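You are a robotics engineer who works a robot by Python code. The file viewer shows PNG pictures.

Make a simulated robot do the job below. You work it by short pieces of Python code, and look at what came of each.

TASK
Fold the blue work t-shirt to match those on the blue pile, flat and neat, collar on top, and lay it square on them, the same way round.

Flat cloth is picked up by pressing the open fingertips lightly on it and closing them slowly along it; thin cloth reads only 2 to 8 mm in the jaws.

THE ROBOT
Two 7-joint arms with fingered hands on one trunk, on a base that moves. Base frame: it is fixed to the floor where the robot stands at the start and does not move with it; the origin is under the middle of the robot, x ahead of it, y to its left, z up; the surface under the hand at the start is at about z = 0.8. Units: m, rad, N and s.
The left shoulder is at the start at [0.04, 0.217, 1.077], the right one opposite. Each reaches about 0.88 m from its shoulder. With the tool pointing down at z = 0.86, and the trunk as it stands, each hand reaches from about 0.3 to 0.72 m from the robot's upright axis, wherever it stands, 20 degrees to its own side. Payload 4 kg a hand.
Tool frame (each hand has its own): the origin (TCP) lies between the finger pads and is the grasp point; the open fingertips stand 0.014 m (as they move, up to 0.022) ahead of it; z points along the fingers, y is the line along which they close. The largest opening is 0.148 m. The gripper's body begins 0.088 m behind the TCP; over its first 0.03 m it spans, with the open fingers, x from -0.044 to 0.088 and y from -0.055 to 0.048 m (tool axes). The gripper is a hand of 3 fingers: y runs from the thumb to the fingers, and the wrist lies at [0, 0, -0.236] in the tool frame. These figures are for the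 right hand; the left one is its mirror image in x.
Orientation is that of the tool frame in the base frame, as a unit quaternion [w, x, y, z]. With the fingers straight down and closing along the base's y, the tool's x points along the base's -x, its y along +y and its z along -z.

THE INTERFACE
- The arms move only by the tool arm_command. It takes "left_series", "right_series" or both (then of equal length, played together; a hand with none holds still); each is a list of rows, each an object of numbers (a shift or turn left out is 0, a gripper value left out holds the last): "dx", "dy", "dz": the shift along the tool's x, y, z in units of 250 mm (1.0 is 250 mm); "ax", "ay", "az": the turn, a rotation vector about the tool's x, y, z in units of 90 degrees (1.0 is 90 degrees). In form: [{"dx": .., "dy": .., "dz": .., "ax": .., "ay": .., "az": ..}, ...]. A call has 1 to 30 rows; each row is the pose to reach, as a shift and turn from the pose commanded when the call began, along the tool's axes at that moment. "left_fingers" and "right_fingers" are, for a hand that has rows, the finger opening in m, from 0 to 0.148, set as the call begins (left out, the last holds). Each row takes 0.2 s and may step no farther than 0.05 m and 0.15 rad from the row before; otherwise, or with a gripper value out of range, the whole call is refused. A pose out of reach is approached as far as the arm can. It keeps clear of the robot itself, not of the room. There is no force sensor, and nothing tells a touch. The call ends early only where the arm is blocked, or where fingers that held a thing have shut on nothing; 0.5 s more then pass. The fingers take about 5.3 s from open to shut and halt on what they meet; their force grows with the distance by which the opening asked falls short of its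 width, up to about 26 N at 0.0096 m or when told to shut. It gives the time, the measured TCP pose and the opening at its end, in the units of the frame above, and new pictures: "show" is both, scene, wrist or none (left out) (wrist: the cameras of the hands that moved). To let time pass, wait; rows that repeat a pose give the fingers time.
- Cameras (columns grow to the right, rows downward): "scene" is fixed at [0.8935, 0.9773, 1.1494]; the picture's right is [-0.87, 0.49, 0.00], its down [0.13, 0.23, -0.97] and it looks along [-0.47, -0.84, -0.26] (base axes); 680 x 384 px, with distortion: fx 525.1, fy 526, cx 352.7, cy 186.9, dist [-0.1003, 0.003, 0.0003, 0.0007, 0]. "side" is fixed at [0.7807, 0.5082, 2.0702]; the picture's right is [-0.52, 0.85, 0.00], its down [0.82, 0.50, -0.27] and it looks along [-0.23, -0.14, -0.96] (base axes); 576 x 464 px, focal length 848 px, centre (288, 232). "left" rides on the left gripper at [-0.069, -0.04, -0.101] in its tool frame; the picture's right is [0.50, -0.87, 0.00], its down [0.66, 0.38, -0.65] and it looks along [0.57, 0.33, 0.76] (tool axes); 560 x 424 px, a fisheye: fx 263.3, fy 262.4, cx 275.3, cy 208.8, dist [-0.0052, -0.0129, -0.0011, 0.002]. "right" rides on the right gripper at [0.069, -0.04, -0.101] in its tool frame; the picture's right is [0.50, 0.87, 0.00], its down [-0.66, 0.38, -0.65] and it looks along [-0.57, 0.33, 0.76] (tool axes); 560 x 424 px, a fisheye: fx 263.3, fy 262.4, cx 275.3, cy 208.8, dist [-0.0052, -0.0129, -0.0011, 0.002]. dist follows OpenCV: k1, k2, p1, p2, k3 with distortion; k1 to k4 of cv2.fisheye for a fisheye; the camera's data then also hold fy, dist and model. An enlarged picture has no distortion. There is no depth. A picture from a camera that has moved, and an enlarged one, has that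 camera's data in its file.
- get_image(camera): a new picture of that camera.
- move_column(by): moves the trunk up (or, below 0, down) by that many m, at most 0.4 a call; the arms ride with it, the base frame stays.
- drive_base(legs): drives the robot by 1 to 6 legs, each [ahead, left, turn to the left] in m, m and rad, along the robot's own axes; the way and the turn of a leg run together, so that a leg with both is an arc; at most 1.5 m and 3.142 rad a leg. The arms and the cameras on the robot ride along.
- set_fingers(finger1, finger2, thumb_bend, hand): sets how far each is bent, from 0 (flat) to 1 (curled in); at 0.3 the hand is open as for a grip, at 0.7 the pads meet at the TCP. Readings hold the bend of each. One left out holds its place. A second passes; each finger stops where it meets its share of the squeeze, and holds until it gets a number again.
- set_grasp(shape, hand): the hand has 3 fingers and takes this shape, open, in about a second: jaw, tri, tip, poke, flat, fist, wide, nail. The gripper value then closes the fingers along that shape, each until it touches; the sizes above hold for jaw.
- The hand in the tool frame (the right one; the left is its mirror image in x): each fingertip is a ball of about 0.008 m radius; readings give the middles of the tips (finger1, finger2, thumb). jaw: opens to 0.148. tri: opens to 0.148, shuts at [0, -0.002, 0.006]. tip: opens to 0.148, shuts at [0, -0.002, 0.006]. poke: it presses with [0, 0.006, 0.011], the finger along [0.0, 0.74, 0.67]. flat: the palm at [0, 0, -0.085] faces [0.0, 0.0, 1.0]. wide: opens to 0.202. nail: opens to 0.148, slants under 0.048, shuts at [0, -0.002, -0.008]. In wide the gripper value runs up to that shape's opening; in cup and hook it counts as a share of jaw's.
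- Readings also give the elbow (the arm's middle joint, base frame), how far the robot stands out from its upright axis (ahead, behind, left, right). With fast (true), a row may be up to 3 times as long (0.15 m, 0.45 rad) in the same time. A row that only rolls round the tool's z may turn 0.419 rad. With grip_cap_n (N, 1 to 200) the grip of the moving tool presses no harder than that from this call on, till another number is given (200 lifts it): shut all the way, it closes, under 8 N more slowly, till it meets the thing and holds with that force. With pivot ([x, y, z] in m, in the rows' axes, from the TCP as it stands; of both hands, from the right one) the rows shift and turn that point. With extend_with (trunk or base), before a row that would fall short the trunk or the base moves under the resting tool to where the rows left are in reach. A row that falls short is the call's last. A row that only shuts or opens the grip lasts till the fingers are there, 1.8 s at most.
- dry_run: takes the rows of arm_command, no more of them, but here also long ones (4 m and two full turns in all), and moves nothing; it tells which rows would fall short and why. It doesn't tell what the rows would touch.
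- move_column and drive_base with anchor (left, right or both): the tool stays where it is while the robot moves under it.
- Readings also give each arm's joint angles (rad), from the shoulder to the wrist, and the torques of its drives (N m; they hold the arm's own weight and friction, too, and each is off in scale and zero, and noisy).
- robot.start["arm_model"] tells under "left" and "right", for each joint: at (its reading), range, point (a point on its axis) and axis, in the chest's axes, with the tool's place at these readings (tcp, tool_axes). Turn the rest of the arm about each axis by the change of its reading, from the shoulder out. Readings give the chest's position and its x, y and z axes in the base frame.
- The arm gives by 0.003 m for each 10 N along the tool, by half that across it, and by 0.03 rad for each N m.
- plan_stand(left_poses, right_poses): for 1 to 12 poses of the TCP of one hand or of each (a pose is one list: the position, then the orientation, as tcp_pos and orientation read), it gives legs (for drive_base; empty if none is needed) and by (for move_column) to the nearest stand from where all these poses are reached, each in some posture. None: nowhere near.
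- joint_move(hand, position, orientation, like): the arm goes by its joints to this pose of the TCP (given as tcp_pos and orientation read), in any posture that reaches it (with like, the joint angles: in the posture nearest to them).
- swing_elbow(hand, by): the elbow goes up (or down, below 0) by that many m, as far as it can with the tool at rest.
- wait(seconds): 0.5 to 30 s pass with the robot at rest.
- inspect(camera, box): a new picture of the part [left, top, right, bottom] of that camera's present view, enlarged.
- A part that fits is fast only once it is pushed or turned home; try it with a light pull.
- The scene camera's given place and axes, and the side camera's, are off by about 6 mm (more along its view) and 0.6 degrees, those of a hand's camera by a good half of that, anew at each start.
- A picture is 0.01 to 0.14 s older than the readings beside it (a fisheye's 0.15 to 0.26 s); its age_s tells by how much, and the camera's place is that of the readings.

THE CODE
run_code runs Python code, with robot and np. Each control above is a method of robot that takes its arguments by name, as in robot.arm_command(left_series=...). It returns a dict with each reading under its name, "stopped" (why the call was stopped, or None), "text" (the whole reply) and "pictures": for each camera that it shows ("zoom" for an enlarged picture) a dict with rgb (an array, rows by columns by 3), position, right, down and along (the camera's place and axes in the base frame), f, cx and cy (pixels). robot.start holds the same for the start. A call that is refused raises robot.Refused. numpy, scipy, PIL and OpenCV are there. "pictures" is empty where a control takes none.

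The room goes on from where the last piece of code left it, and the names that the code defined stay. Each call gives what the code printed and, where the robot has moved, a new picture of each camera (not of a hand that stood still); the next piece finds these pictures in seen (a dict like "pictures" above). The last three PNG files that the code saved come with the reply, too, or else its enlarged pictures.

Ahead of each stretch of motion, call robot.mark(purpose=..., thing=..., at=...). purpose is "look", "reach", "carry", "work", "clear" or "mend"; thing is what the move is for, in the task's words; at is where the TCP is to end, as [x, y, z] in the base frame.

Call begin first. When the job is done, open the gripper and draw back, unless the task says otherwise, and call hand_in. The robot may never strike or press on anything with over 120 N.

Request:
begin()

```text
The code runs in /workdir/runs/start0.
t: 0.0
left_tcp_pos: [0.3759, 0.5071, 1.1032]
left_orientation: [-0.001, 0.0, 1.0, -0.001]
left_width: 0.1478
left_shape: jaw
left_bend: [0.3, 0.3, 0.3]
left_fingertips: [[-0.0714, 0.0409, 0.0062], [0.0716, 0.0405, 0.0064], [0.0002, -0.0821, 0.0065]]
left_joint angles: [-0.093, 2.395, -0.038, 1.51, -1.304, 1.805, -2.206]
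left_joint torques: [6.46, 8.89, 5.22, -5.46, 0.16, -0.01, -0.01]
left_elbow: [0.095, 0.466, 1.34]
right_tcp_pos: [0.4515, 0.0282, 1.0533]
right_orientation: [-0.001, 0.0, 1.0, -0.002]
right_width: 0.1478
right_shape: jaw
right_bend: [0.3, 0.3, 0.3]
right_fingertips: [[0.0705, 0.0408, 0.0058], [-0.0713, 0.0415, 0.0059], [-0.0001, -0.0822, 0.005]]
right_joint angles: [1.988, 0.134, -1.468, 1.471, -1.943, 2.194, 2.196]
right_joint torques: [16.73, 1.54, 6.01, -1.03, 0.11, 0.1, 0.07]
right_elbow: [0.373, -0.236, 1.228]
trunk travel left (down, up): [-0.247, 0.259]
robot x, y, heading: [0.0015, -0.0012, -0.0]
stands out: [0.53, 0.28, 0.57, 0.3]
chest position: [0.0041, 0.002, 1.0763]
chest axes: [[1.0, 0.0, -0.0038], [0.0, 1.0, -0.0019], [0.0038, 0.0019, 1.0]]
at 0 s; pictures: scene, right, left, side
```

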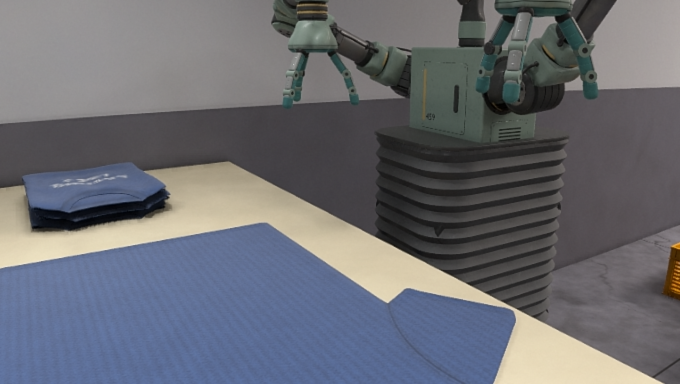

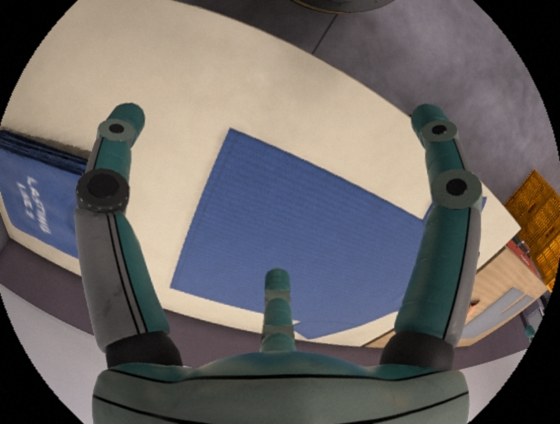

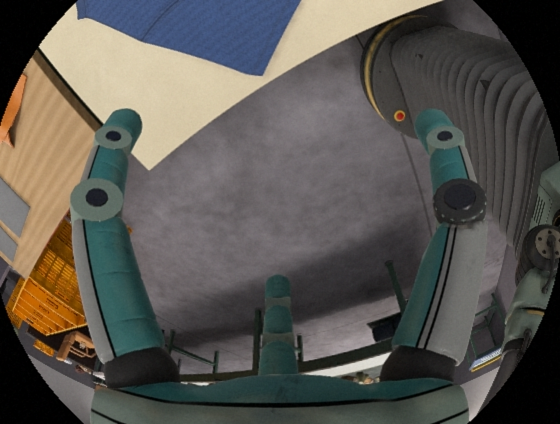

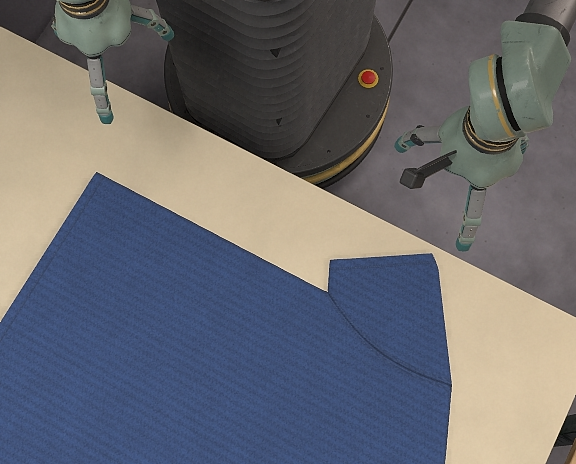

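```python
import numpy as np, cv2, json
from PIL import Image
print(robot.start.keys())
for k,v in robot.start['pictures'].items():
    print(k, {a:(b if a!='rgb' else b.shape) for a,b in v.items()})
print(robot.start['arm_model'])
r=robot.inspect(camera='scene', box=[0,140,200,250])
Image.fromarray(r['pictures']['zoom']['rgb']).save('z1.png')
print({a:(b if a!='rgb' else b.shape) for a,b in r['pictures']['zoom'].items()})
r=robot.inspect(camera='right', box=[0,100,140,300])
Image.fromarray(r['pictures']['zoom']['rgb']).save('z2.png')
print({a:(b if a!='rgb' else b.shape) for a,b in r['pictures']['zoom'].items()})
```

```text
dict_keys(['stopped', 'text', 't', 'left_tcp_pos', 'left_orientation', 'left_width', 'left_shape', 'left_bend', 'left_fingertips', 'left_joint angles', 'left_joint torques', 'left_elbow', 'right_tcp_pos', 'right_orientation', 'right_width', 'right_shape', 'right_bend', 'right_fingertips', 'right_joint angles', 'right_joint torques', 'right_elbow', 'trunk travel left (down, up)', 'robot x, y, heading', 'stands out', 'chest position', 'chest axes', 'pictures', 'arm_model'])
scene {'position': array([0.8935, 0.9773, 1.1494]), 'right': array([-0.8724,  0.4887,  0.    ]), 'down': array([ 0.1274,  0.2273, -0.9655]), 'along': array([-0.4719, -0.8423, -0.2606]), 'f': 525.1, 'cx': 352.7, 'cy': 186.9, 'fy': 526.0, 'dist': array([-0.1003,  0.003 ,  0.0003,  0.0007,  0.    ]), 'model': 'radial', 'age_s': 0.109, 'rgb': (384, 680, 3)}
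right {'position': array([ 0.383 , -0.0118,  1.1546]), 'right': array([-0.4994,  0.8664, -0.0026]), 'down': array([0.6582, 0.3814, 0.6491]), 'along': array([ 0.5633,  0.3224, -0.7608]), 'f': 263.3, 'cx': 275.3, 'cy': 208.8, 'fy': 262.4, 'dist': array([-0.0052, -0.0129, -0.0011,  0.002 ]), 'model': 'fisheye', 'age_s': 0.217, 'rgb': (424, 560, 3)}
left {'position': array([0.4448, 0.4679, 1.2038]), 'right': array([-0.5011, -0.8653,  0.0061]), 'down': array([-0.6523,  0.3824,  0.6545]), 'along': array([-0.5687,  0.324 , -0.7561]), 'f': 263.3, 'cx': 275.3, 'cy': 208.8, 'fy': 262.4, 'dist': array([-0.0052, -0.0129, -0.0011,  0.002 ]), 'model': 'fisheye', 'age_s': 0.187, 'rgb': (424, 560, 3)}
side {'position': array([0.7807, 0.5082, 2.0702]), 'right': array([-0.5211,  0.8535,  0.    ]), 'down': array([ 0.8209,  0.5011, -0.274 ]), 'along': array([-0.2339, -0.1428, -0.9617]), 'f': 847.5, 'cx': 288.0, 'cy': 232.0, 'age_s': 0.117, 'rgb': (464, 576, 3)}
{'left': {'at': [-0.0925, 2.39459, -0.0384, 1.51023, -1.30394, 1.80502, -2.20557], 'range': [[-1.15192, 2.96706], [-0.40143, 2.56563], [-2.56563, 2.56563], [0.03491, 2.51327], [-2.86234, 2.86234], [-2.86234, 2.86234], [-3.00197, 3.00197]], 'point': [[0.0359, 0.1444, 0.0012], [0.0359, 0.2145, 0.0014], [0.0431, 0.2888, 0.0816], [0.0895, 0.463, 0.2653], [0.1781, 0.4894, 0.2813], [0.3661, 0.5025, 0.2681], [0.3664, 0.5026, 0.2131]], 'axis': [[0.0, -1.0, -0.0019], [0.9961, 0.0002, -0.0887], [-0.0651, -0.678, -0.7322], [-0.0984, 0.7345, -0.6714], [-0.9951, -0.0693, 0.07], [-0.5161, 0.6969, 0.498], [-0.0061, -0.0013, 1.0]], 'slides': [False, False, False, False, False, False, False], 'tcp': [0.3675, 0.5028, 0.0324], 'tool_axes': [[-1.0, 0.0006, -0.0061], [0.0006, 1.0, 0.0014], [0.0061, 0.0013, -1.0]]}, 'right': {'at': [1.98758, 0.13369, -1.46765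, 1.47201, -1.94308, 2.1937, 2.19597], 'range': [[-1.15192, 2.96706], [-0.40143, 2.56563], [-2.56563, 2.56563], [0.03491, 2.51327], [-2.86234, 2.86234], [-2.86234, 2.86234], [-3.00197, 3.00197]], 'point': [[0.0359, -0.1485, 0.0007], [0.0359, -0.2186, 0.0005], [0.1351, -0.2333, 0.0449], [0.3687, -0.2379, 0.1528], [0.4105, -0.1589, 0.1812], [0.4422, 0.0239, 0.217], [0.4425, 0.0239, 0.162]], 'axis': [[0.0, -1.0, -0.0019], [0.4083, 0.0017, -0.9128], [0.9047, -0.134, 0.4044], [-0.4187, -0.1038, 0.9022], [0.1678, 0.9675, 0.1892], [-0.5041, 0.7026, -0.5023], [0.0056, 0.001, -1.0]], 'slides': [False, False, False, False, False, False, False], 'tcp': [0.4435, 0.0241, -0.0187], 'tool_axes': [[-1.0, -0.0001, -0.0056], [-0.0001, 1.0, 0.001], [0.0056, 0.001, -1.0]]}}
{'position': array([0.8935, 0.9773, 1.1494]), 'right': array([-0.8724,  0.4887,  0.    ]), 'down': array([ 0.1274,  0.2273, -0.9655]), 'along': array([-0.4719, -0.8423, -0.2606]), 'f': 1636.3, 'cx': 1160.2, 'cy': 166.0, 'age_s': 0.109, 'rgb': (385, 680, 3)}
{'position': array([ 0.383 , -0.0118,  1.1546]), 'right': array([-0.4994,  0.8664, -0.0026]), 'down': array([0.6582, 0.3814, 0.6491]), 'along': array([ 0.5633,  0.3224, -0.7608]), 'f': 130.6, 'cx': 279.8, 'cy': 279.8, 'age_s': 0.217, 'rgb': (560, 560, 3)}
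at 0 s; pictures: z1.png, z2.png
```

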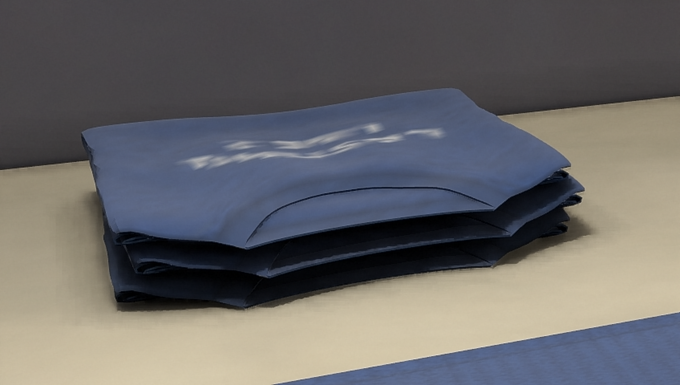

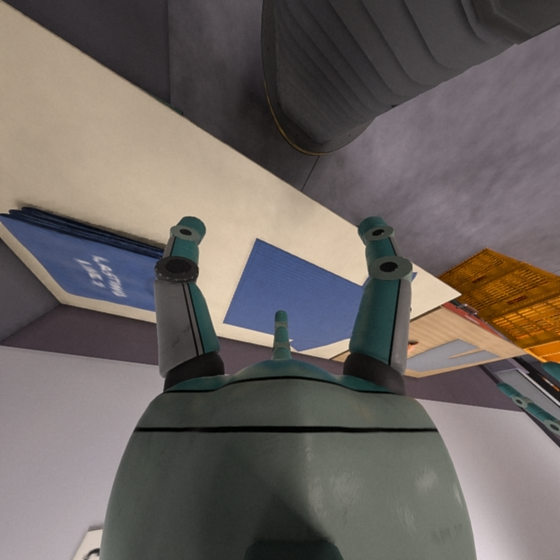

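```python
def proj(cam,P):
    P=np.asarray(P,float); d=P-cam['position']
    x=d@cam['right']; y=d@cam['down']; z=d@cam['along']
    f=cam['f']; fy=cam.get('fy',f); m=cam.get('model')
    if m=='fisheye':
        r=np.hypot(x,y); th=np.arctan2(r,z); k=cam['dist']
        td=th*(1+k[0]*th**2+k[1]*th**4+k[2]*th**6+k[3]*th**8)
        s=td/np.maximum(r,1e-9); u=f*x*s+cam['cx']; v=fy*y*s+cam['cy']
        bad=th>1.45
    else:
        a=x/z;b=y/z; bad=z<=0
        if m=='radial':
            k1,k2,p1,p2,k3=cam['dist']; r2=a*a+b*b; g=1+k1*r2+k2*r2**2+k3*r2**3
            bad=bad|(r2>1.2)
            a,b=a*g+2*p1*a*b+p2*(r2+2*a*a), b*g+p1*(r2+2*b*b)+2*p2*a*b
        u=f*a+cam['cx']; v=fy*b+cam['cy']
    u=np.where(bad,-1e4,u); v=np.where(bad,-1e4,v)
    return np.stack([u,v],-1)
def ray(cam,uv):
    u,v=uv; f=cam['f']; fy=cam.get('fy',f); m=cam.get('model')
    a=(u-cam['cx'])/f; b=(v-cam['cy'])/fy
    if m=='fisheye':
        td=np.hypot(a,b); k=cam['dist']; th=td
        for _ in range(30): th=td/(1+k[0]*th**2+k[1]*th**4+k[2]*th**6+k[3]*th**8)
        d=np.array([a/td*np.sin(th),b/td*np.sin(th),np.cos(th)])
    else:
        if m=='radial':
            k1,k2,p1,p2,k3=cam['dist']; a0,b0=a,b
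            for _ in range(30):
                r2=a*a+b*b; g=1+k1*r2+k2*r2**2+k3*r2**3
                a,b=(a0-2*p1*a*b-p2*(r2+2*a*a))/g,(b0-p1*(r2+2*b*b)-2*p2*a*b)/g
        d=np.array([a,b,1.])
    d=d[0]*cam['right']+d[1]*cam['down']+d[2]*cam['along']
    return d/np.linalg.norm(d)
def onz(cam,uv,z=0.8):
    d=ray(cam,uv); return cam['position']+d*(z-cam['position'][2])/d[2]
def tri(obs):
    A=np.zeros((3,3));b=np.zeros(3)
    for cam,uv in obs:
        d=ray(cam,uv);M=np.eye(3)-np.outer(d,d);A+=M;b+=M@cam['position']
    P=np.linalg.solve(A,b)
    return P,[np.round(proj(c,P)-uv,1) for c,uv in obs]
def ortho(cam,xr=(0.2,1.2),yr=(-0.8,0.8),z=0.8,res=0.002,grid=0.1):
    # up = +x, left = +y
    xs=np.arange(xr[1],xr[0],-res); ys=np.arange(yr[1],yr[0],-res)
    X,Y=np.meshgrid(xs,ys,indexing='ij')
    uv=proj(cam,np.stack([X,Y,np.full_like(X,z)],-1)).astype(np.float32)
    im=cv2.remap(np.ascontiguousarray(cam['rgb']),uv[...,0],uv[...,1],cv2.INTER_LINEAR)
    if grid:
        o=im.copy()
        for x in np.arange(np.ceil(xr[0]/grid)*grid,xr[1],grid):
            r=int(round((xr[1]-x)/res)); cv2.line(o,(0,r),(im.shape[1],r),(255,0,0),1); cv2.putText(im,'%.2f'%x,(2,r-2),0,0.4,(255,60,60),1);cv2.putText(o,'%.2f'%x,(2,r-2),0,0.4,(255,60,60),1)
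        for y in np.arange(np.ceil(yr[0]/grid)*grid,yr[1],grid):
            c=int(round((yr[1]-y)/res)); cv2.line(o,(c,0),(c,im.shape[0]),(255,0,0),1); cv2.putText(im,'%.2f'%y,(c+2,12),0,0.4,(255,60,60),1);cv2.putText(o,'%.2f'%y,(c+2,12),0,0.4,(255,60,60),1)
        im=cv2.addWeighted(im,0.65,o,0.35,0)
    return im
def save(im,n): Image.fromarray(im).save(n)
S0=robot.start['pictures']
save(ortho(S0['scene']),'o1.png');save(ortho(S0['right']),'o2.png');save(ortho(S0['side']),'o3.png')
```

```text
at 0 s; pictures: o1.png, o2.png, o3.png
```

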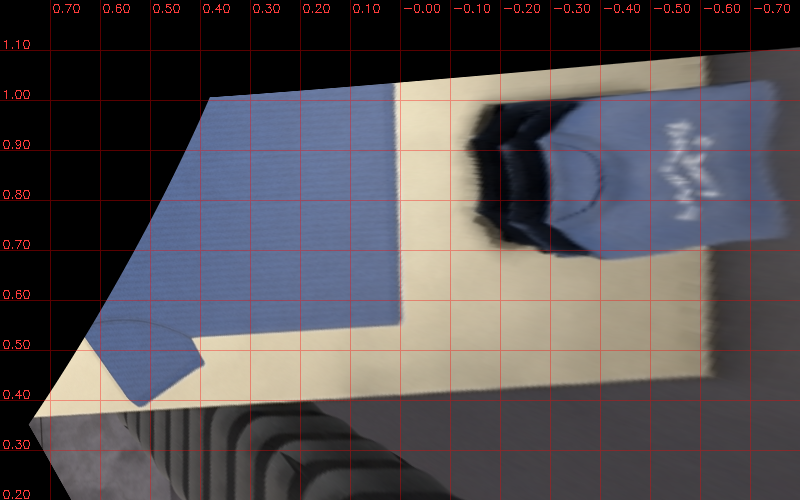

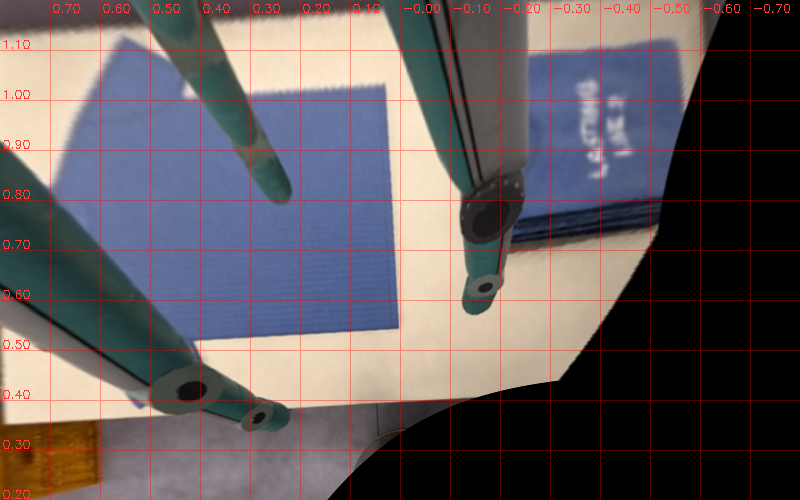

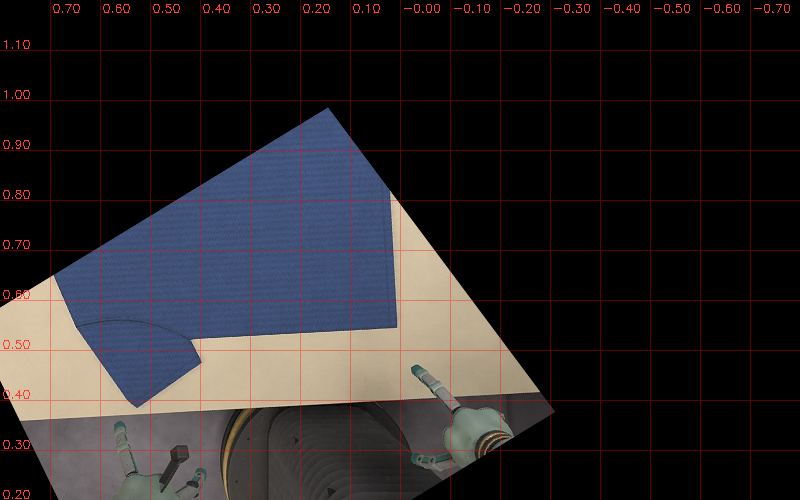

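```python
def zoom(cam,box,name):
    r=robot.inspect(camera=cam, box=box); z=r['pictures']['zoom']; save(z['rgb'],name)
    print(name,{a:(np.round(b,3) if a!='rgb' else b.shape) for a,b in z.items() if a!='model'}); return z
Za=zoom('right',[160,180,500,400],'z1.png')
Zb=zoom('right',[20,130,110,270],'z2.png')
im=cv2.resize(S0['right']['rgb'],None,fx=2.2,fy=2.2,interpolation=cv2.INTER_CUBIC); save(im,'z3.png')
```

```text
z1.png {'position': array([ 0.383, -0.012,  1.155]), 'right': array([-0.499,  0.866, -0.003]), 'down': array([0.658, 0.381, 0.649]), 'along': array([ 0.563,  0.322, -0.761]), 'f': np.float64(204.3), 'cx': np.float64(121.8), 'cy': np.float64(121.8), 'age_s': np.float64(0.217), 'rgb': (560, 560, 3)}
z2.png {'position': array([ 0.383, -0.012,  1.155]), 'right': array([-0.499,  0.866, -0.003]), 'down': array([0.658, 0.381, 0.649]), 'along': array([ 0.563,  0.322, -0.761]), 'f': np.float64(637.8), 'cx': np.float64(1025.3), 'cy': np.float64(318.5), 'age_s': np.float64(0.217), 'rgb': (560, 560, 3)}
at 0 s; pictures: z1.png, z2.png, z3.png
```

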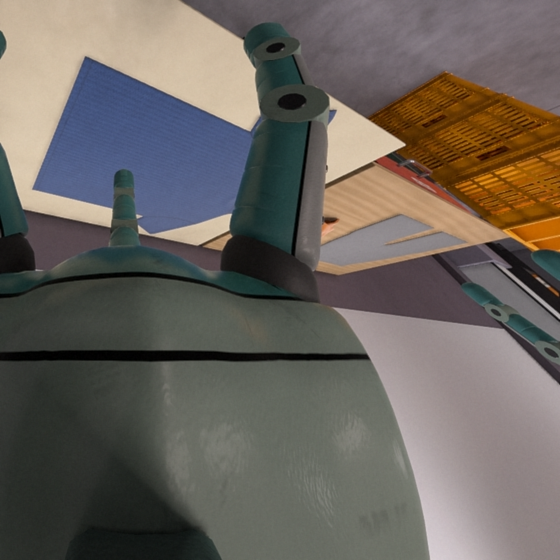

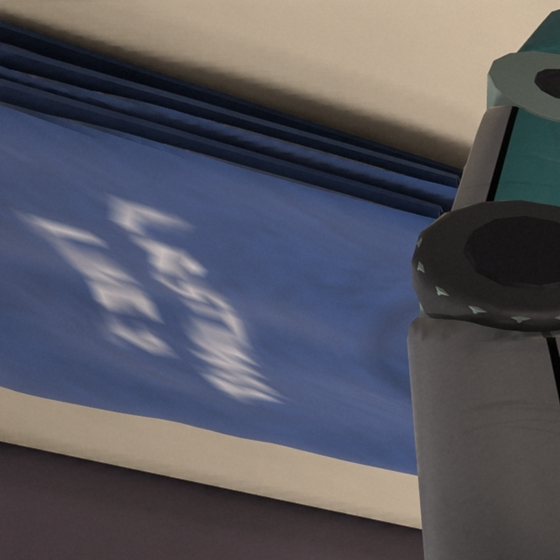

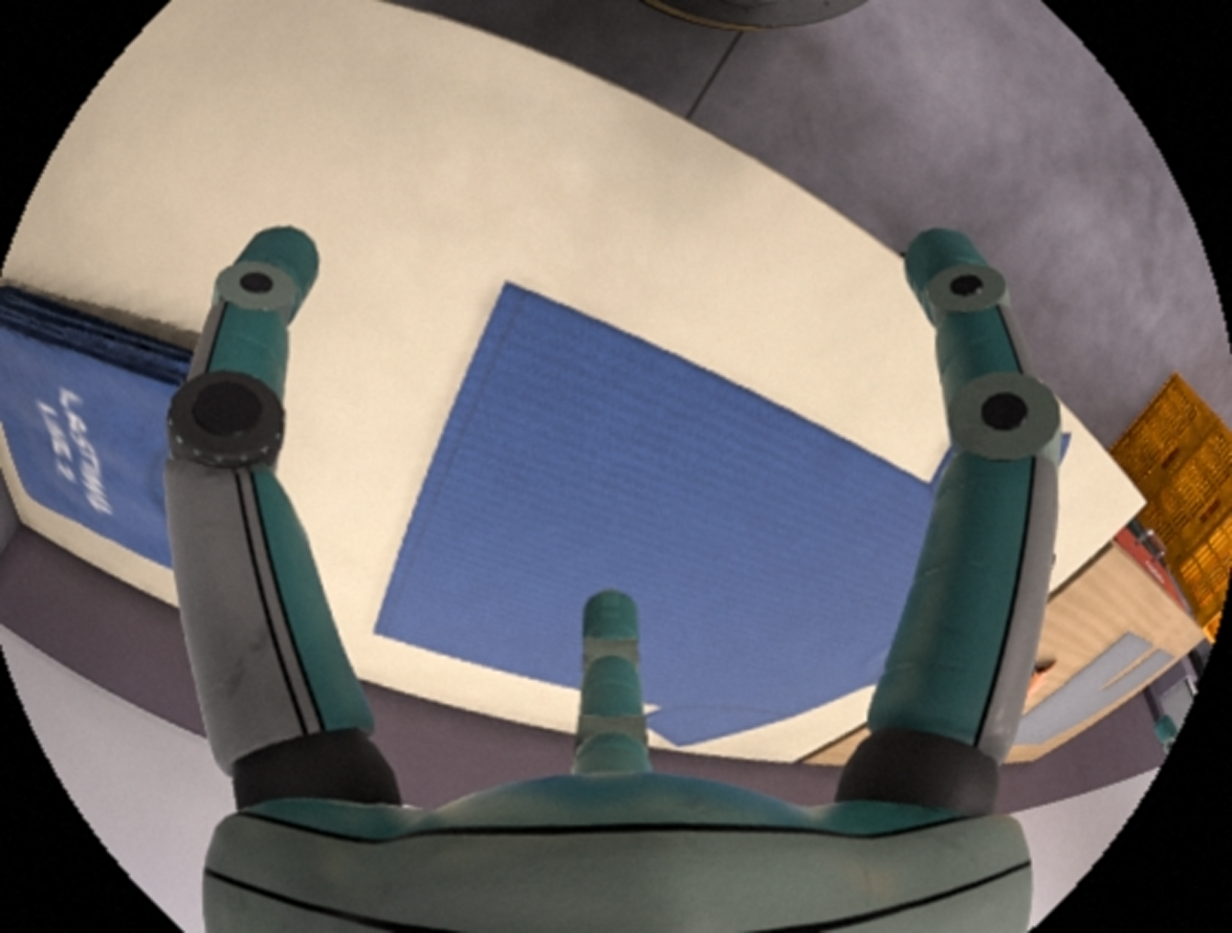

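```python
sc,sd,rc,lc=S0['scene'],S0['side'],S0['right'],S0['left']
# shirt corners seen in several cameras
print('hem near',tri([(sc,(266,222.5)),(sd,(96.5,172)),(rc,(230.3,127.7))]))
print('armpit near',tri([(sc,(388,303)),(sd,(328.5,292))]))
print('sleeve low',tri([(sc,(407,288.5)),(sd,(330.5,260))]))
print('sleeve tip',tri([(sc,(513,310)),(sd,(433,253.5)),(lc,(263,76))]))
for n,c,uv in [('hem far',rc,(170.5,287.5)),('far sleeve tip',rc,(308,338.5)),('far armpit',rc,(299.5,321)),('shoulder near',sd,(451.5,385)),('tab corner R',sc,(229,161.5)),('tab corner L',lc,(149,170)),('edge',sd,(0,26)),('edge',sd,(576,318))]:
    print(n,onz(c,uv).round(3))
A=zoom('scene',[360,100,590,330],'z1.png')
B=zoom('side',[150,0,410,200],'z2.png')
C=zoom('scene',[10,150,180,240],'z3.png')
```

```text
hem near (array([0.54732164, 0.00479475, 0.79789068]), [array([2.3, 0.6]), array([-1.9,  0.2]), array([-0.6,  1.4])])
armpit near (array([0.52288399, 0.42119946, 0.80115595]), [array([ 1.4, -0.2]), array([-1.1,  0.6])])
sleeve low (array([0.47697092, 0.39905703, 0.80280365]), [array([ 0.3, -0. ]), array([-0.2,  0.1])])
sleeve tip (array([0.38325678, 0.52529067, 0.79994972]), [array([2.5, 0.3]), array([-1.8, -1.9]), array([-1.9, -1.4])])
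hem far [1.03  0.034 0.8  ]
far sleeve tip [1.124 0.551 0.8  ]
far armpit [1.006 0.433 0.8  ]
shoulder near [0.547 0.649 0.8  ]
tab corner R [ 0.45  -0.608  0.8  ]
tab corner L [0.352 0.802 0.8  ]
edge [ 0.417 -0.279  0.8  ]
edge [0.36  0.762 0.8  ]
z1.png {'position': array([0.894, 0.977, 1.149]), 'right': array([-0.872,  0.489,  0.   ]), 'down': array([ 0.127,  0.227, -0.966]), 'along': array([-0.472, -0.842, -0.261]), 'f': np.float64(856.9), 'cx': np.float64(134.7), 'cy': np.float64(145.0), 'age_s': np.float64(0.109), 'rgb': (385, 680, 3)}
z2.png {'position': array([0.781, 0.508, 2.07 ]), 'right': array([-0.521,  0.854,  0.   ]), 'down': array([ 0.821,  0.501, -0.274]), 'along': array([-0.234, -0.143, -0.962]), 'f': np.float64(1877.5), 'cx': np.float64(305.7), 'cy': np.float64(514.0), 'age_s': np.float64(0.117), 'rgb': (464, 576, 3)}
z3.png {'position': array([0.894, 0.977, 1.149]), 'right': array([-0.872,  0.489,  0.   ]), 'down': array([ 0.127,  0.227, -0.966]), 'along': array([-0.472, -0.842, -0.261]), 'f': np.float64(1923.1), 'cx': np.float64(1319.9), 'cy': np.float64(161.5), 'age_s': np.float64(0.109), 'rgb': (385, 680, 3)}
at 0 s; pictures: z1.png, z2.png, z3.png
```

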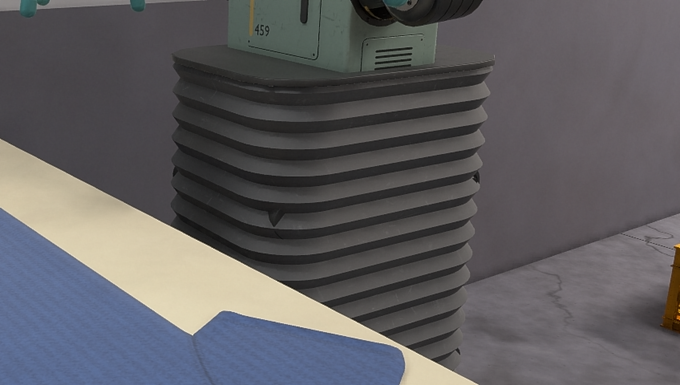

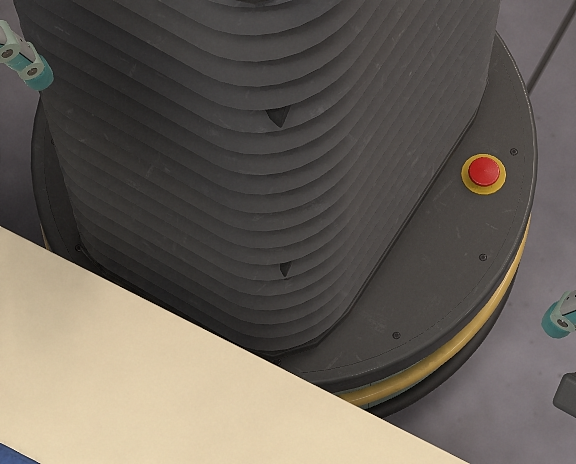

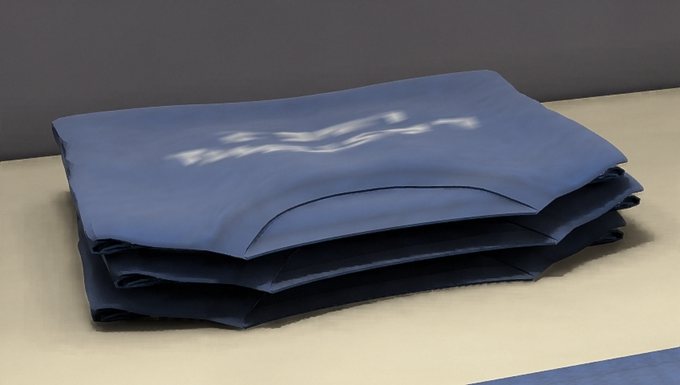

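```python
print('bottom shirt'); 
for uv in [(92,322),(243,329),(535,280),(622,240)]: print(uv,onz(C,uv,0.803).round(3),onz(C,uv,0.81).round(3))
for z in (0.84,0.85,0.86):
    print('z',z,[onz(C,uv,z).round(3)[:2].tolist() for uv in [(52,121),(490,70),(627,163),(92,243),(243,258),(537,212)]])
for z in (0.84,0.85,0.86):
    a=ortho(C,xr=(0.6,1.1),yr=(-0.6,-0.05),z=z,res=0.001,grid=0.05); b=ortho(rc,xr=(0.6,1.1),yr=(-0.6,-0.05),z=z,res=0.001,grid=0.05)
    save(np.hstack([a,b]),'p%d.png'%int(z*100))
print('column mark',tri([(A,(276,216)),(B,(278,118))]))
print('column top corner', onz(A,(275,82),0.93), onz(A,(174,56),0.93), onz(A,(493,60),0.93))
```

```text
bottom shirt
(92, 322) [ 0.991 -0.175  0.803] [ 0.989 -0.152  0.81 ]
(243, 329) [ 0.921 -0.124  0.803] [ 0.921 -0.102  0.81 ]
(535, 280) [ 0.777 -0.135  0.803] [ 0.779 -0.112  0.81 ]
(622, 240) [ 0.72  -0.189  0.803] [ 0.724 -0.166  0.81 ]
z 0.84 [[1.023, -0.528], [0.747, -0.556], [0.707, -0.228], [0.986, -0.197], [0.917, -0.129], [0.771, -0.143]]
z 0.85 [[1.019, -0.48], [0.752, -0.507], [0.713, -0.189], [0.983, -0.159], [0.916, -0.093], [0.775, -0.107]]
z 0.86 [[1.015, -0.431], [0.757, -0.457], [0.719, -0.15], [0.98, -0.121], [0.915, -0.057], [0.779, -0.07]]
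column mark (array([0.20255381, 0.12978991, 0.7608038 ]), [array([ 0.3, -0. ]), array([-0.4,  0.1])])
column top corner [0.17136284 0.07594055 0.93      ] [ 0.17483726 -0.17702989  0.93      ] [-0.23701851  0.09810996  0.93      ]
at 0 s; pictures: p84.png, p85.png, p86.png
```

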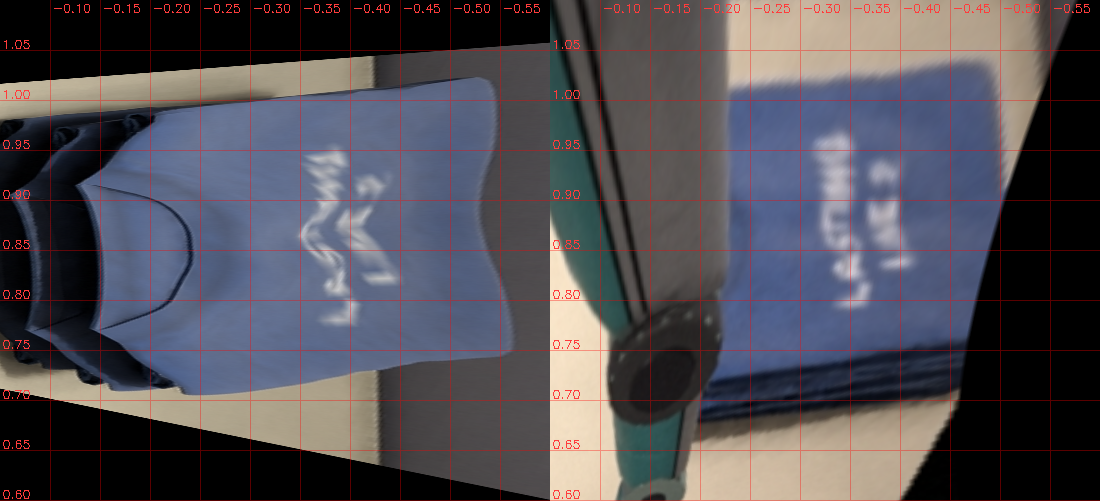

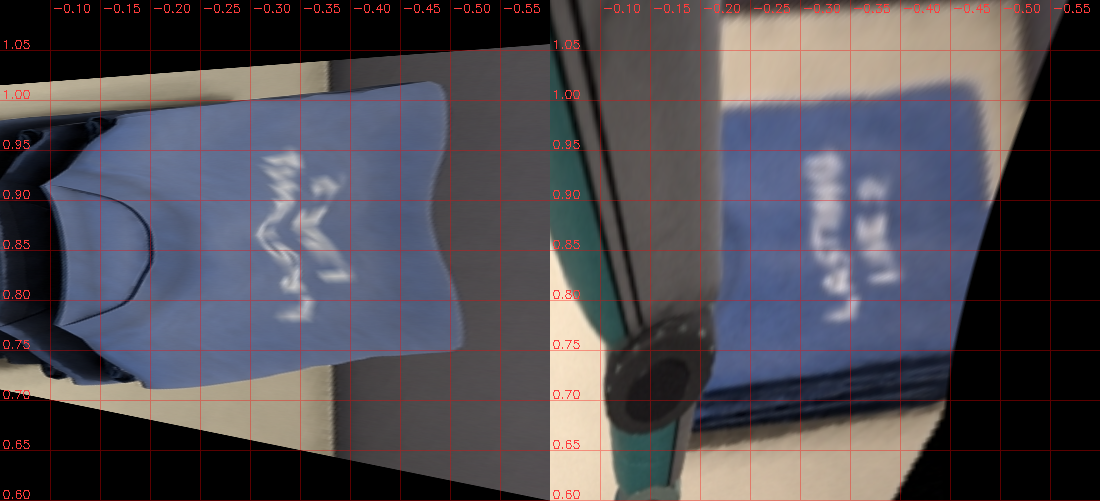

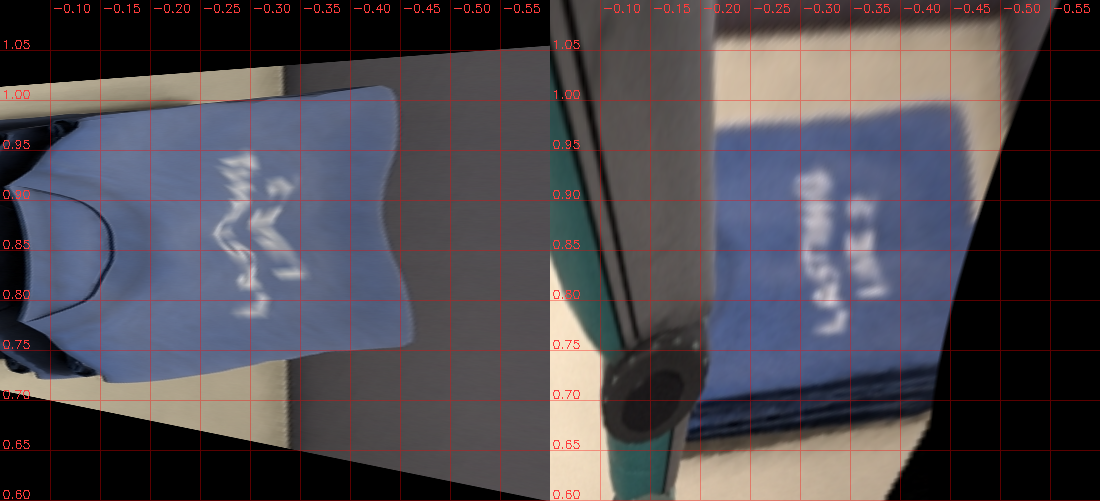

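```python
print('right wall foot',onz(sc,(556,268),0).round(3),onz(sc,(678,229),0).round(3))
print('crate behind',onz(sc,(665,294),0).round(3))
print('table far edge',[onz(rc,uv).round(3) for uv in [(10,238),(60,268),(170,310),(250,330),(330,342),(362,346)]])
save(ortho(lc,xr=(-1.5,1.0),yr=(-0.8,2.2),z=0,res=0.004,grid=0.5),'o1.png')
save(ortho(rc,xr=(-0.5,1.5),yr=(-1.0,2.2),z=0,res=0.004,grid=0.5),'o2.png')
# column silhouettes as tangent lines
def tang(cam,uv):
    d=ray(cam,uv); n=np.array([-d[1],d[0]]); n/=np.linalg.norm(n); h=n@(cam['position'][:2]-np.array([0.0015,-0.0012]))
    if h<0:n,h=-n,-h
    return n,h
T=[tang(A,(173,58)),tang(A,(494,62)),tang(A,(172,170)),tang(A,(481,180)),tang(B,(33,60)),tang(B,(60,170)),tang(B,(497,20)),tang(B,(490,80))]
for n,h in T: print(np.degrees(np.arctan2(n[1],n[0])).round(1),h.round(4))
save(cv2.resize(lc['rgb'],None,fx=2,fy=2,interpolation=cv2.INTER_CUBIC),'o3.png')
```

```text
right wall foot [-1.326 -0.736  0.   ] [-2.559 -0.734  0.   ]
crate behind [-1.541 -0.235  0.   ]
table far edge [array([ 1.228, -0.598,  0.8  ]), array([ 1.222, -0.345,  0.8  ]), array([1.177, 0.061, 0.8  ]), array([1.152, 0.333, 0.8  ]), array([1.123, 0.656, 0.8  ]), array([1.123, 0.836, 0.8  ])]
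-31.8 0.2416
127.8 0.2264
-31.9 0.2411
127.8 0.2264
-42.6 0.2288
-42.4 0.2321
110.5 0.2049
110.2 0.2088
at 0 s; pictures: o1.png, o2.png, o3.png
```

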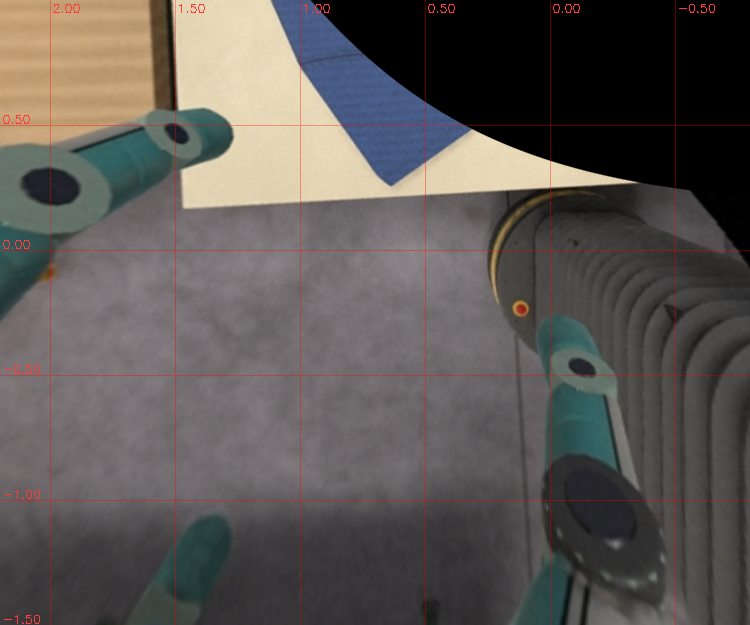

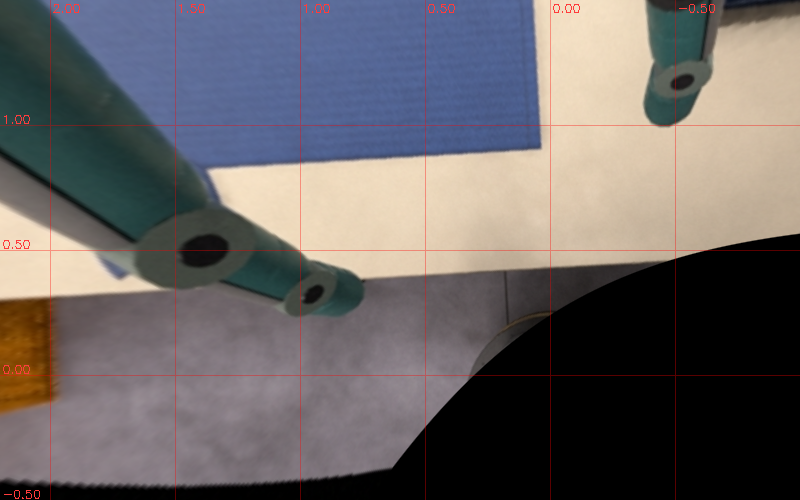

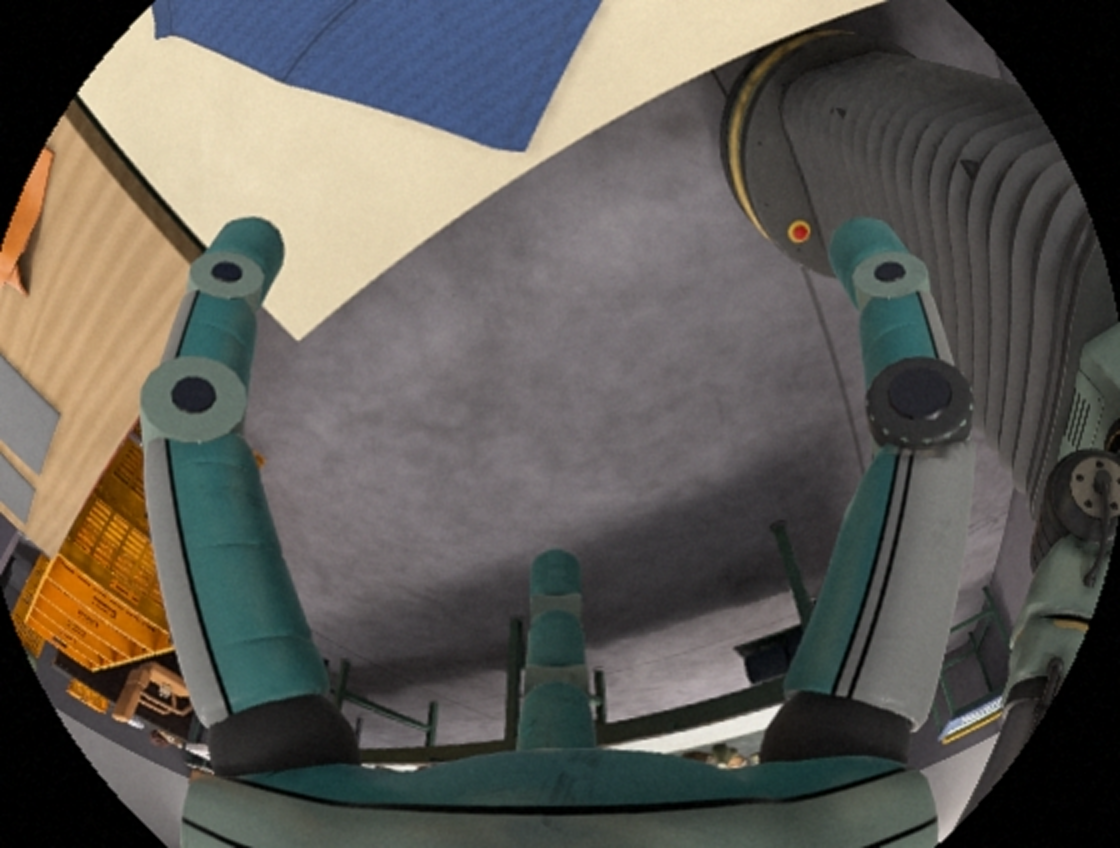

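```python
from scipy.spatial.transform import Rotation as Rot, Slerp
from scipy.optimize import least_squares
def q2R(q): return Rot.from_quat([q[1],q[2],q[3],q[0]]).as_matrix()
def R2q(R):
    x,y,z,w=Rot.from_matrix(R).as_quat(); return [w,x,y,z]
def Rz(d): return Rot.from_euler('z',d,degrees=True).as_matrix()
R0=np.diag([-1.,1,-1])
def ori(yaw,tilt=0,az=0):
    # fingers down, turned by yaw; then the fingers lean by tilt toward azimuth az
    a=np.radians(az); ax=np.array([np.sin(a),-np.cos(a),0.])
    return Rot.from_rotvec(ax*np.radians(tilt)).as_matrix()@Rz(yaw)@R0
last=robot.start
CMD={}
def sync(r):
    global last; last=r
    for h in('left','right'): CMD[h]=(np.array(r[h+'_tcp_pos'],float),q2R(r[h+'_orientation']))
sync(robot.start)
def rows(h,poses):
    p0,Rr=CMD[h]; out=[]
    for p,R in poses:
        d=Rr.T@(np.array(p)-p0)/0.25; a=Rot.from_matrix(Rr.T@R).as_rotvec()/(np.pi/2)
        out.append(dict(dx=float(d[0]),dy=float(d[1]),dz=float(d[2]),ax=float(a[0]),ay=float(a[1]),az=float(a[2])))
    return out
def steps(h,poses):
    P=[CMD[h]]+list(poses)
    return (round(max(np.linalg.norm(np.array(a[0])-b[0]) for a,b in zip(P,P[1:])),4), round(max(Rot.from_matrix(a[1].T@b[1]).magnitude() for a,b in zip(P,P[1:])),3))
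def rep(r):
    print('t',r['t'],'stopped',r['stopped'],'base',r['robot x, y, heading'],'chest z',r['chest position'][2])
    for h in('left','right'):
        print(h,r[h+'_tcp_pos'],'err mm',((np.array(r[h+'_tcp_pos'])-CMD[h][0])*1000).round(1),'rot',round(Rot.from_matrix(CMD[h][1].T@q2R(r[h+'_orientation'])).magnitude(),3),'w',r[h+'_width'],'\n  tips',r[h+'_fingertips'],'\n  q',r[h+'_joint angles'],'tq',r[h+'_joint torques'],'elb',r[h+'_elbow'])
def go(L=None,R=None,lf=None,rf=None,dry=False,**kw):
    global last
    a={}
    if L is not None: a['left_series']=rows('left',L)
    if R is not None: a['right_series']=rows('right',R)
    if dry:
        print([ (h,steps(h,P)) for h,P in(('left',L),('right',R)) if P is not None]); r=robot.dry_run(**a); print(r['text'][:900]); return r
    if lf is not None: a['left_fingers']=lf
    if rf is not None: a['right_fingers']=rf
    r=robot.arm_command(**a,**kw); last=r
    if L is not None: CMD['left']=(np.array(L[-1][0],float),L[-1][1])
    if R is not None: CMD['right']=(np.array(R[-1][0],float),R[-1][1])
    rep(r)
    if r['stopped']: print(r['text'])
    return r
def ease(n,k=0.5):
    t=np.arange(1,n+1)/n; return (1-k)*t+k*(3*t*t-2*t**3)
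def bez(P,t):
    P=[np.array(p,float) for p in P]
    while len(P)>1: P=[a*(1-t)+b*t for a,b in zip(P,P[1:])]
    return P[0]
def path(h,ctrl,R1,n,k=0.5,start=None):
    p0,Ra=start or CMD[h]; s=Slerp([0,1],Rot.from_matrix([Ra,R1]))
    return [(bez([p0]+list(ctrl),t),s(min(t,1)).as_matrix()) for t in ease(n,k)]
# own kinematics
AM=robot.start['arm_model']
def fk(h,q,full=False):
    m=AM[h]; R=np.eye(3); t=np.zeros(3); pts=[]
    for i in range(7):
        a=np.array(m['axis'][i]);a=a/np.linalg.norm(a); p=np.array(m['point'][i]); pts.append(R@p+t)
        Ri=Rot.from_rotvec(a*(q[i]-m['at'][i])).as_matrix(); t=R@(p-Ri@p)+t; R=R@Ri
    out=(R@np.array(m['tcp'])+t, R@np.array(m['tool_axes']).T)
    return out+(pts,) if full else out
q=np.array(AM['right']['at'])
for e in (0.035,0.1,0.2,0.3,0.5):
    q[3]=e; pts=fk('right',q,True)[2]; print(e,np.linalg.norm(pts[5]-pts[1]).round(4))
print(np.round(fk('right',AM['right']['at'])[1],3))
# shirt frame
TH=np.radians(3.3); U=np.array([-np.sin(TH),np.cos(TH),0]); V=np.array([np.cos(TH),np.sin(TH),0]); Z=np.array([0,0,1.])
tipN=np.array([0.384,0.526,0]); hemN=np.array([0.546,0.005,0])
def dirv(d): return np.array([np.cos(np.radians(d)),np.sin(np.radians(d)),0])
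gL=tipN+dirv(-8)*0.050; gR=hemN+dirv(48)*0.049
print(gL,gR)
L=path('left',[gL+Z*0.98,gL+Z*0.855],ori(142),22,0.3); R=path('right',[gR+Z*0.98,gR+Z*0.855],ori(78),22,0.3)
go(L,R,dry=True)
```

```text
0.035 0.644
0.1 0.6453
0.2 0.6459
0.3 0.6449
0.5 0.6383
[[-1.    -0.     0.006]
 [-0.     1.     0.001]
 [-0.006  0.001 -1.   ]]
[0.4335134  0.51904134 0.        ] [0.5787874 0.0414141 0.       ]
[('left', (np.float64(0.0134), 0.129)), ('right', (np.float64(0.0126), 0.071))]
every row is in reach
left fingertips at the last pose, as now bent (base frame): [[0.351, 0.529, 0.851], [0.463, 0.442, 0.851], [0.483, 0.582, 0.851]]
right fingertips at the last pose, as now bent (base frame): [[0.523, -0.02, 0.85], [0.552, 0.119, 0.851], [0.658, 0.024, 0.85]]
at 0 s; pictures: scene, side
```

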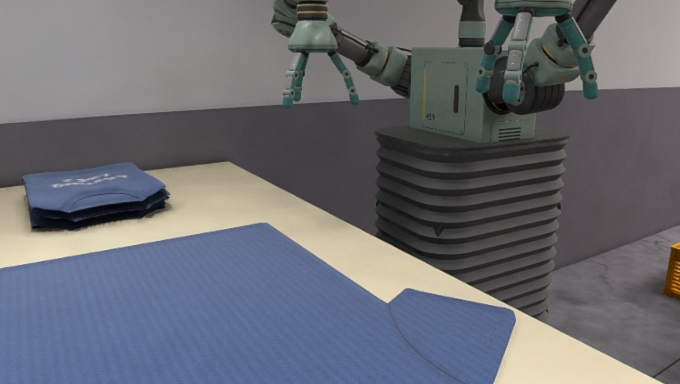

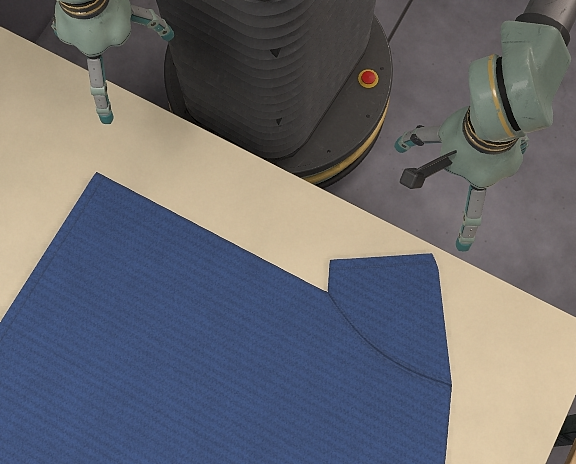

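```python
robot.mark(purpose='reach',thing='near sleeve and near hem corner of the blue work t-shirt',at=[float(gL[0]),float(gL[1]),0.822])
L=path('left',[gL+Z*1.0,gL+Z*0.89],ori(142),20,0.25); R=path('right',[gR+Z*1.0,gR+Z*0.89],ori(78),20,0.25)
print(steps('left',L))
r=go(L,R,lf=0.05,rf=0.05)
```

```text
(np.float64(0.0125), 0.139)
t 5.5 stopped None base [0.0015, -0.0012, -0.0] chest z 1.0757
left [0.4324, 0.5182, 0.8918] err mm [-1.1 -0.8  1.8] rot 0.004 w 0.0476 
  tips [[-0.0273, 0.0151, 0.007], [0.0276, 0.0164, 0.0054], [0.0, -0.0331, 0.0061]] 
  q [-0.524, 2.293, -0.054, 1.609, -1.155, 1.147, 0.585] tq [8.6, 9.28, 5.3, -5.17, 0.12, 0.03, -0.01] elb [0.186, 0.492, 1.269]
right [0.5776, 0.0407, 0.8917] err mm [-1.2 -0.7  1.7] rot 0.003 w 0.0499 
  tips [[0.0284, 0.0161, 0.0054], [-0.028, 0.0155, 0.0067], [0.0002, -0.0332, 0.0053]] 
  q [1.751, -0.014, -1.74, 1.014, -1.908, 1.836, 0.639] tq [20.34, 1.14, 5.55, -0.35, -0.01, 0.01, 0.08] elb [0.4, -0.182, 1.137]
at 6 s; pictures: scene, right, left, side
```

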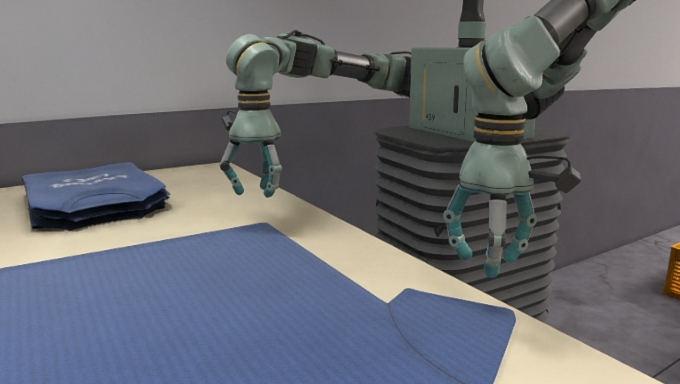

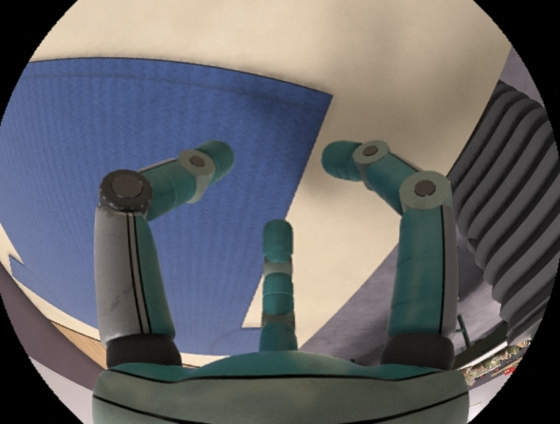

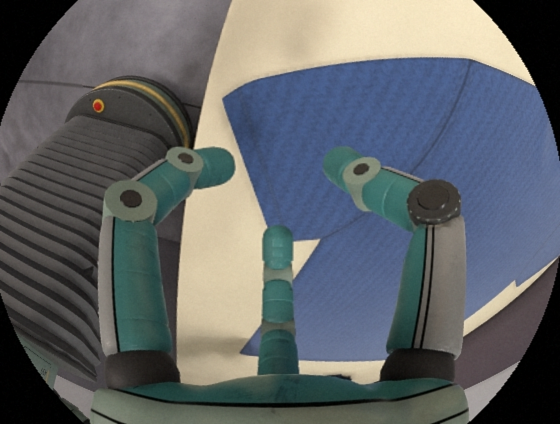

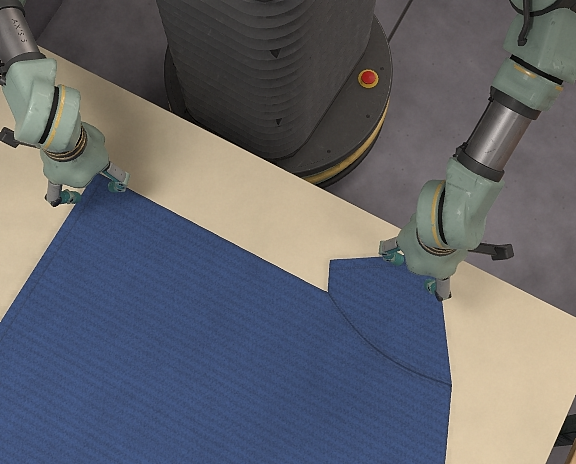

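```python
S1=dict(seen)
r1,l1=S1['right'],S1['left']
def crop(cam,box,s,name=None):
    x0,y0,x1,y1=box; im=cv2.resize(cam['rgb'][y0:y1,x0:x1],None,fx=s,fy=s,interpolation=cv2.INTER_CUBIC)
    if name: save(im,name)
    return im
print('hem',tri([(r1,(332.5,95.5)),(rc,(230.3,127.7))]), onz(r1,(332.5,95.5),0.802))
print('tip',tri([(l1,(223,99)),(lc,(262.5,76))]), onz(l1,(223,99),0.802))
print('hem all',tri([(r1,(332.5,95.5)),(rc,(230.3,127.7)),(sc,(266,222.5)),(sd,(96.5,172))]))
def marktips(im,xr,yr,res,pts,col=(255,255,0)):
    for p in pts: cv2.circle(im,(int(round((yr[1]-p[1])/res)),int(round((xr[1]-p[0])/res))),int(0.008/res),col,1)
    return im
def tipsat(p,R,w,h='right'):
    r=(w+0.016)/2; return [np.array(p)+R@np.array([r*np.cos(a),r*np.sin(a),0.006]) for a in np.radians([30,150,270])]
xr,yr=(0.5,0.7),(-0.05,0.15); a=marktips(ortho(r1,xr,yr,0.802,0.0004,0.05),xr,yr,0.0004,tipsat(gR,ori(78),0.05))
xr,yr=(0.35,0.55),(0.42,0.62); b=marktips(ortho(l1,xr,yr,0.802,0.0004,0.05),xr,yr,0.0004,tipsat(gL,ori(142),0.05))
n=min(a.shape[0],b.shape[0]); save(np.hstack([b[:n],a[:n]]),'o1.png')
save(ortho(l1,(0.3,1.2),(-0.1,0.85),0.802,0.001,0.05),'o2.png')
```

```text
hem (array([0.54412632, 0.0036888 , 0.79887447]), [array([-0.6,  0.9]), array([-0.5, -0.4])]) [0.54493056 0.0022006  0.802     ]
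tip (array([0.38414856, 0.52453028, 0.80404182]), [array([-4.3, -0.5]), array([-1.4, -1.6])]) [0.38719248 0.52444523 0.802     ]
hem all (array([0.54632144, 0.00408694, 0.79805447]), [array([-3.6,  0.1]), array([-0.8,  0.7]), array([2.6, 0.4]), array([-1.9, -0.5])])
at 6 s; pictures: o1.png, o2.png
```

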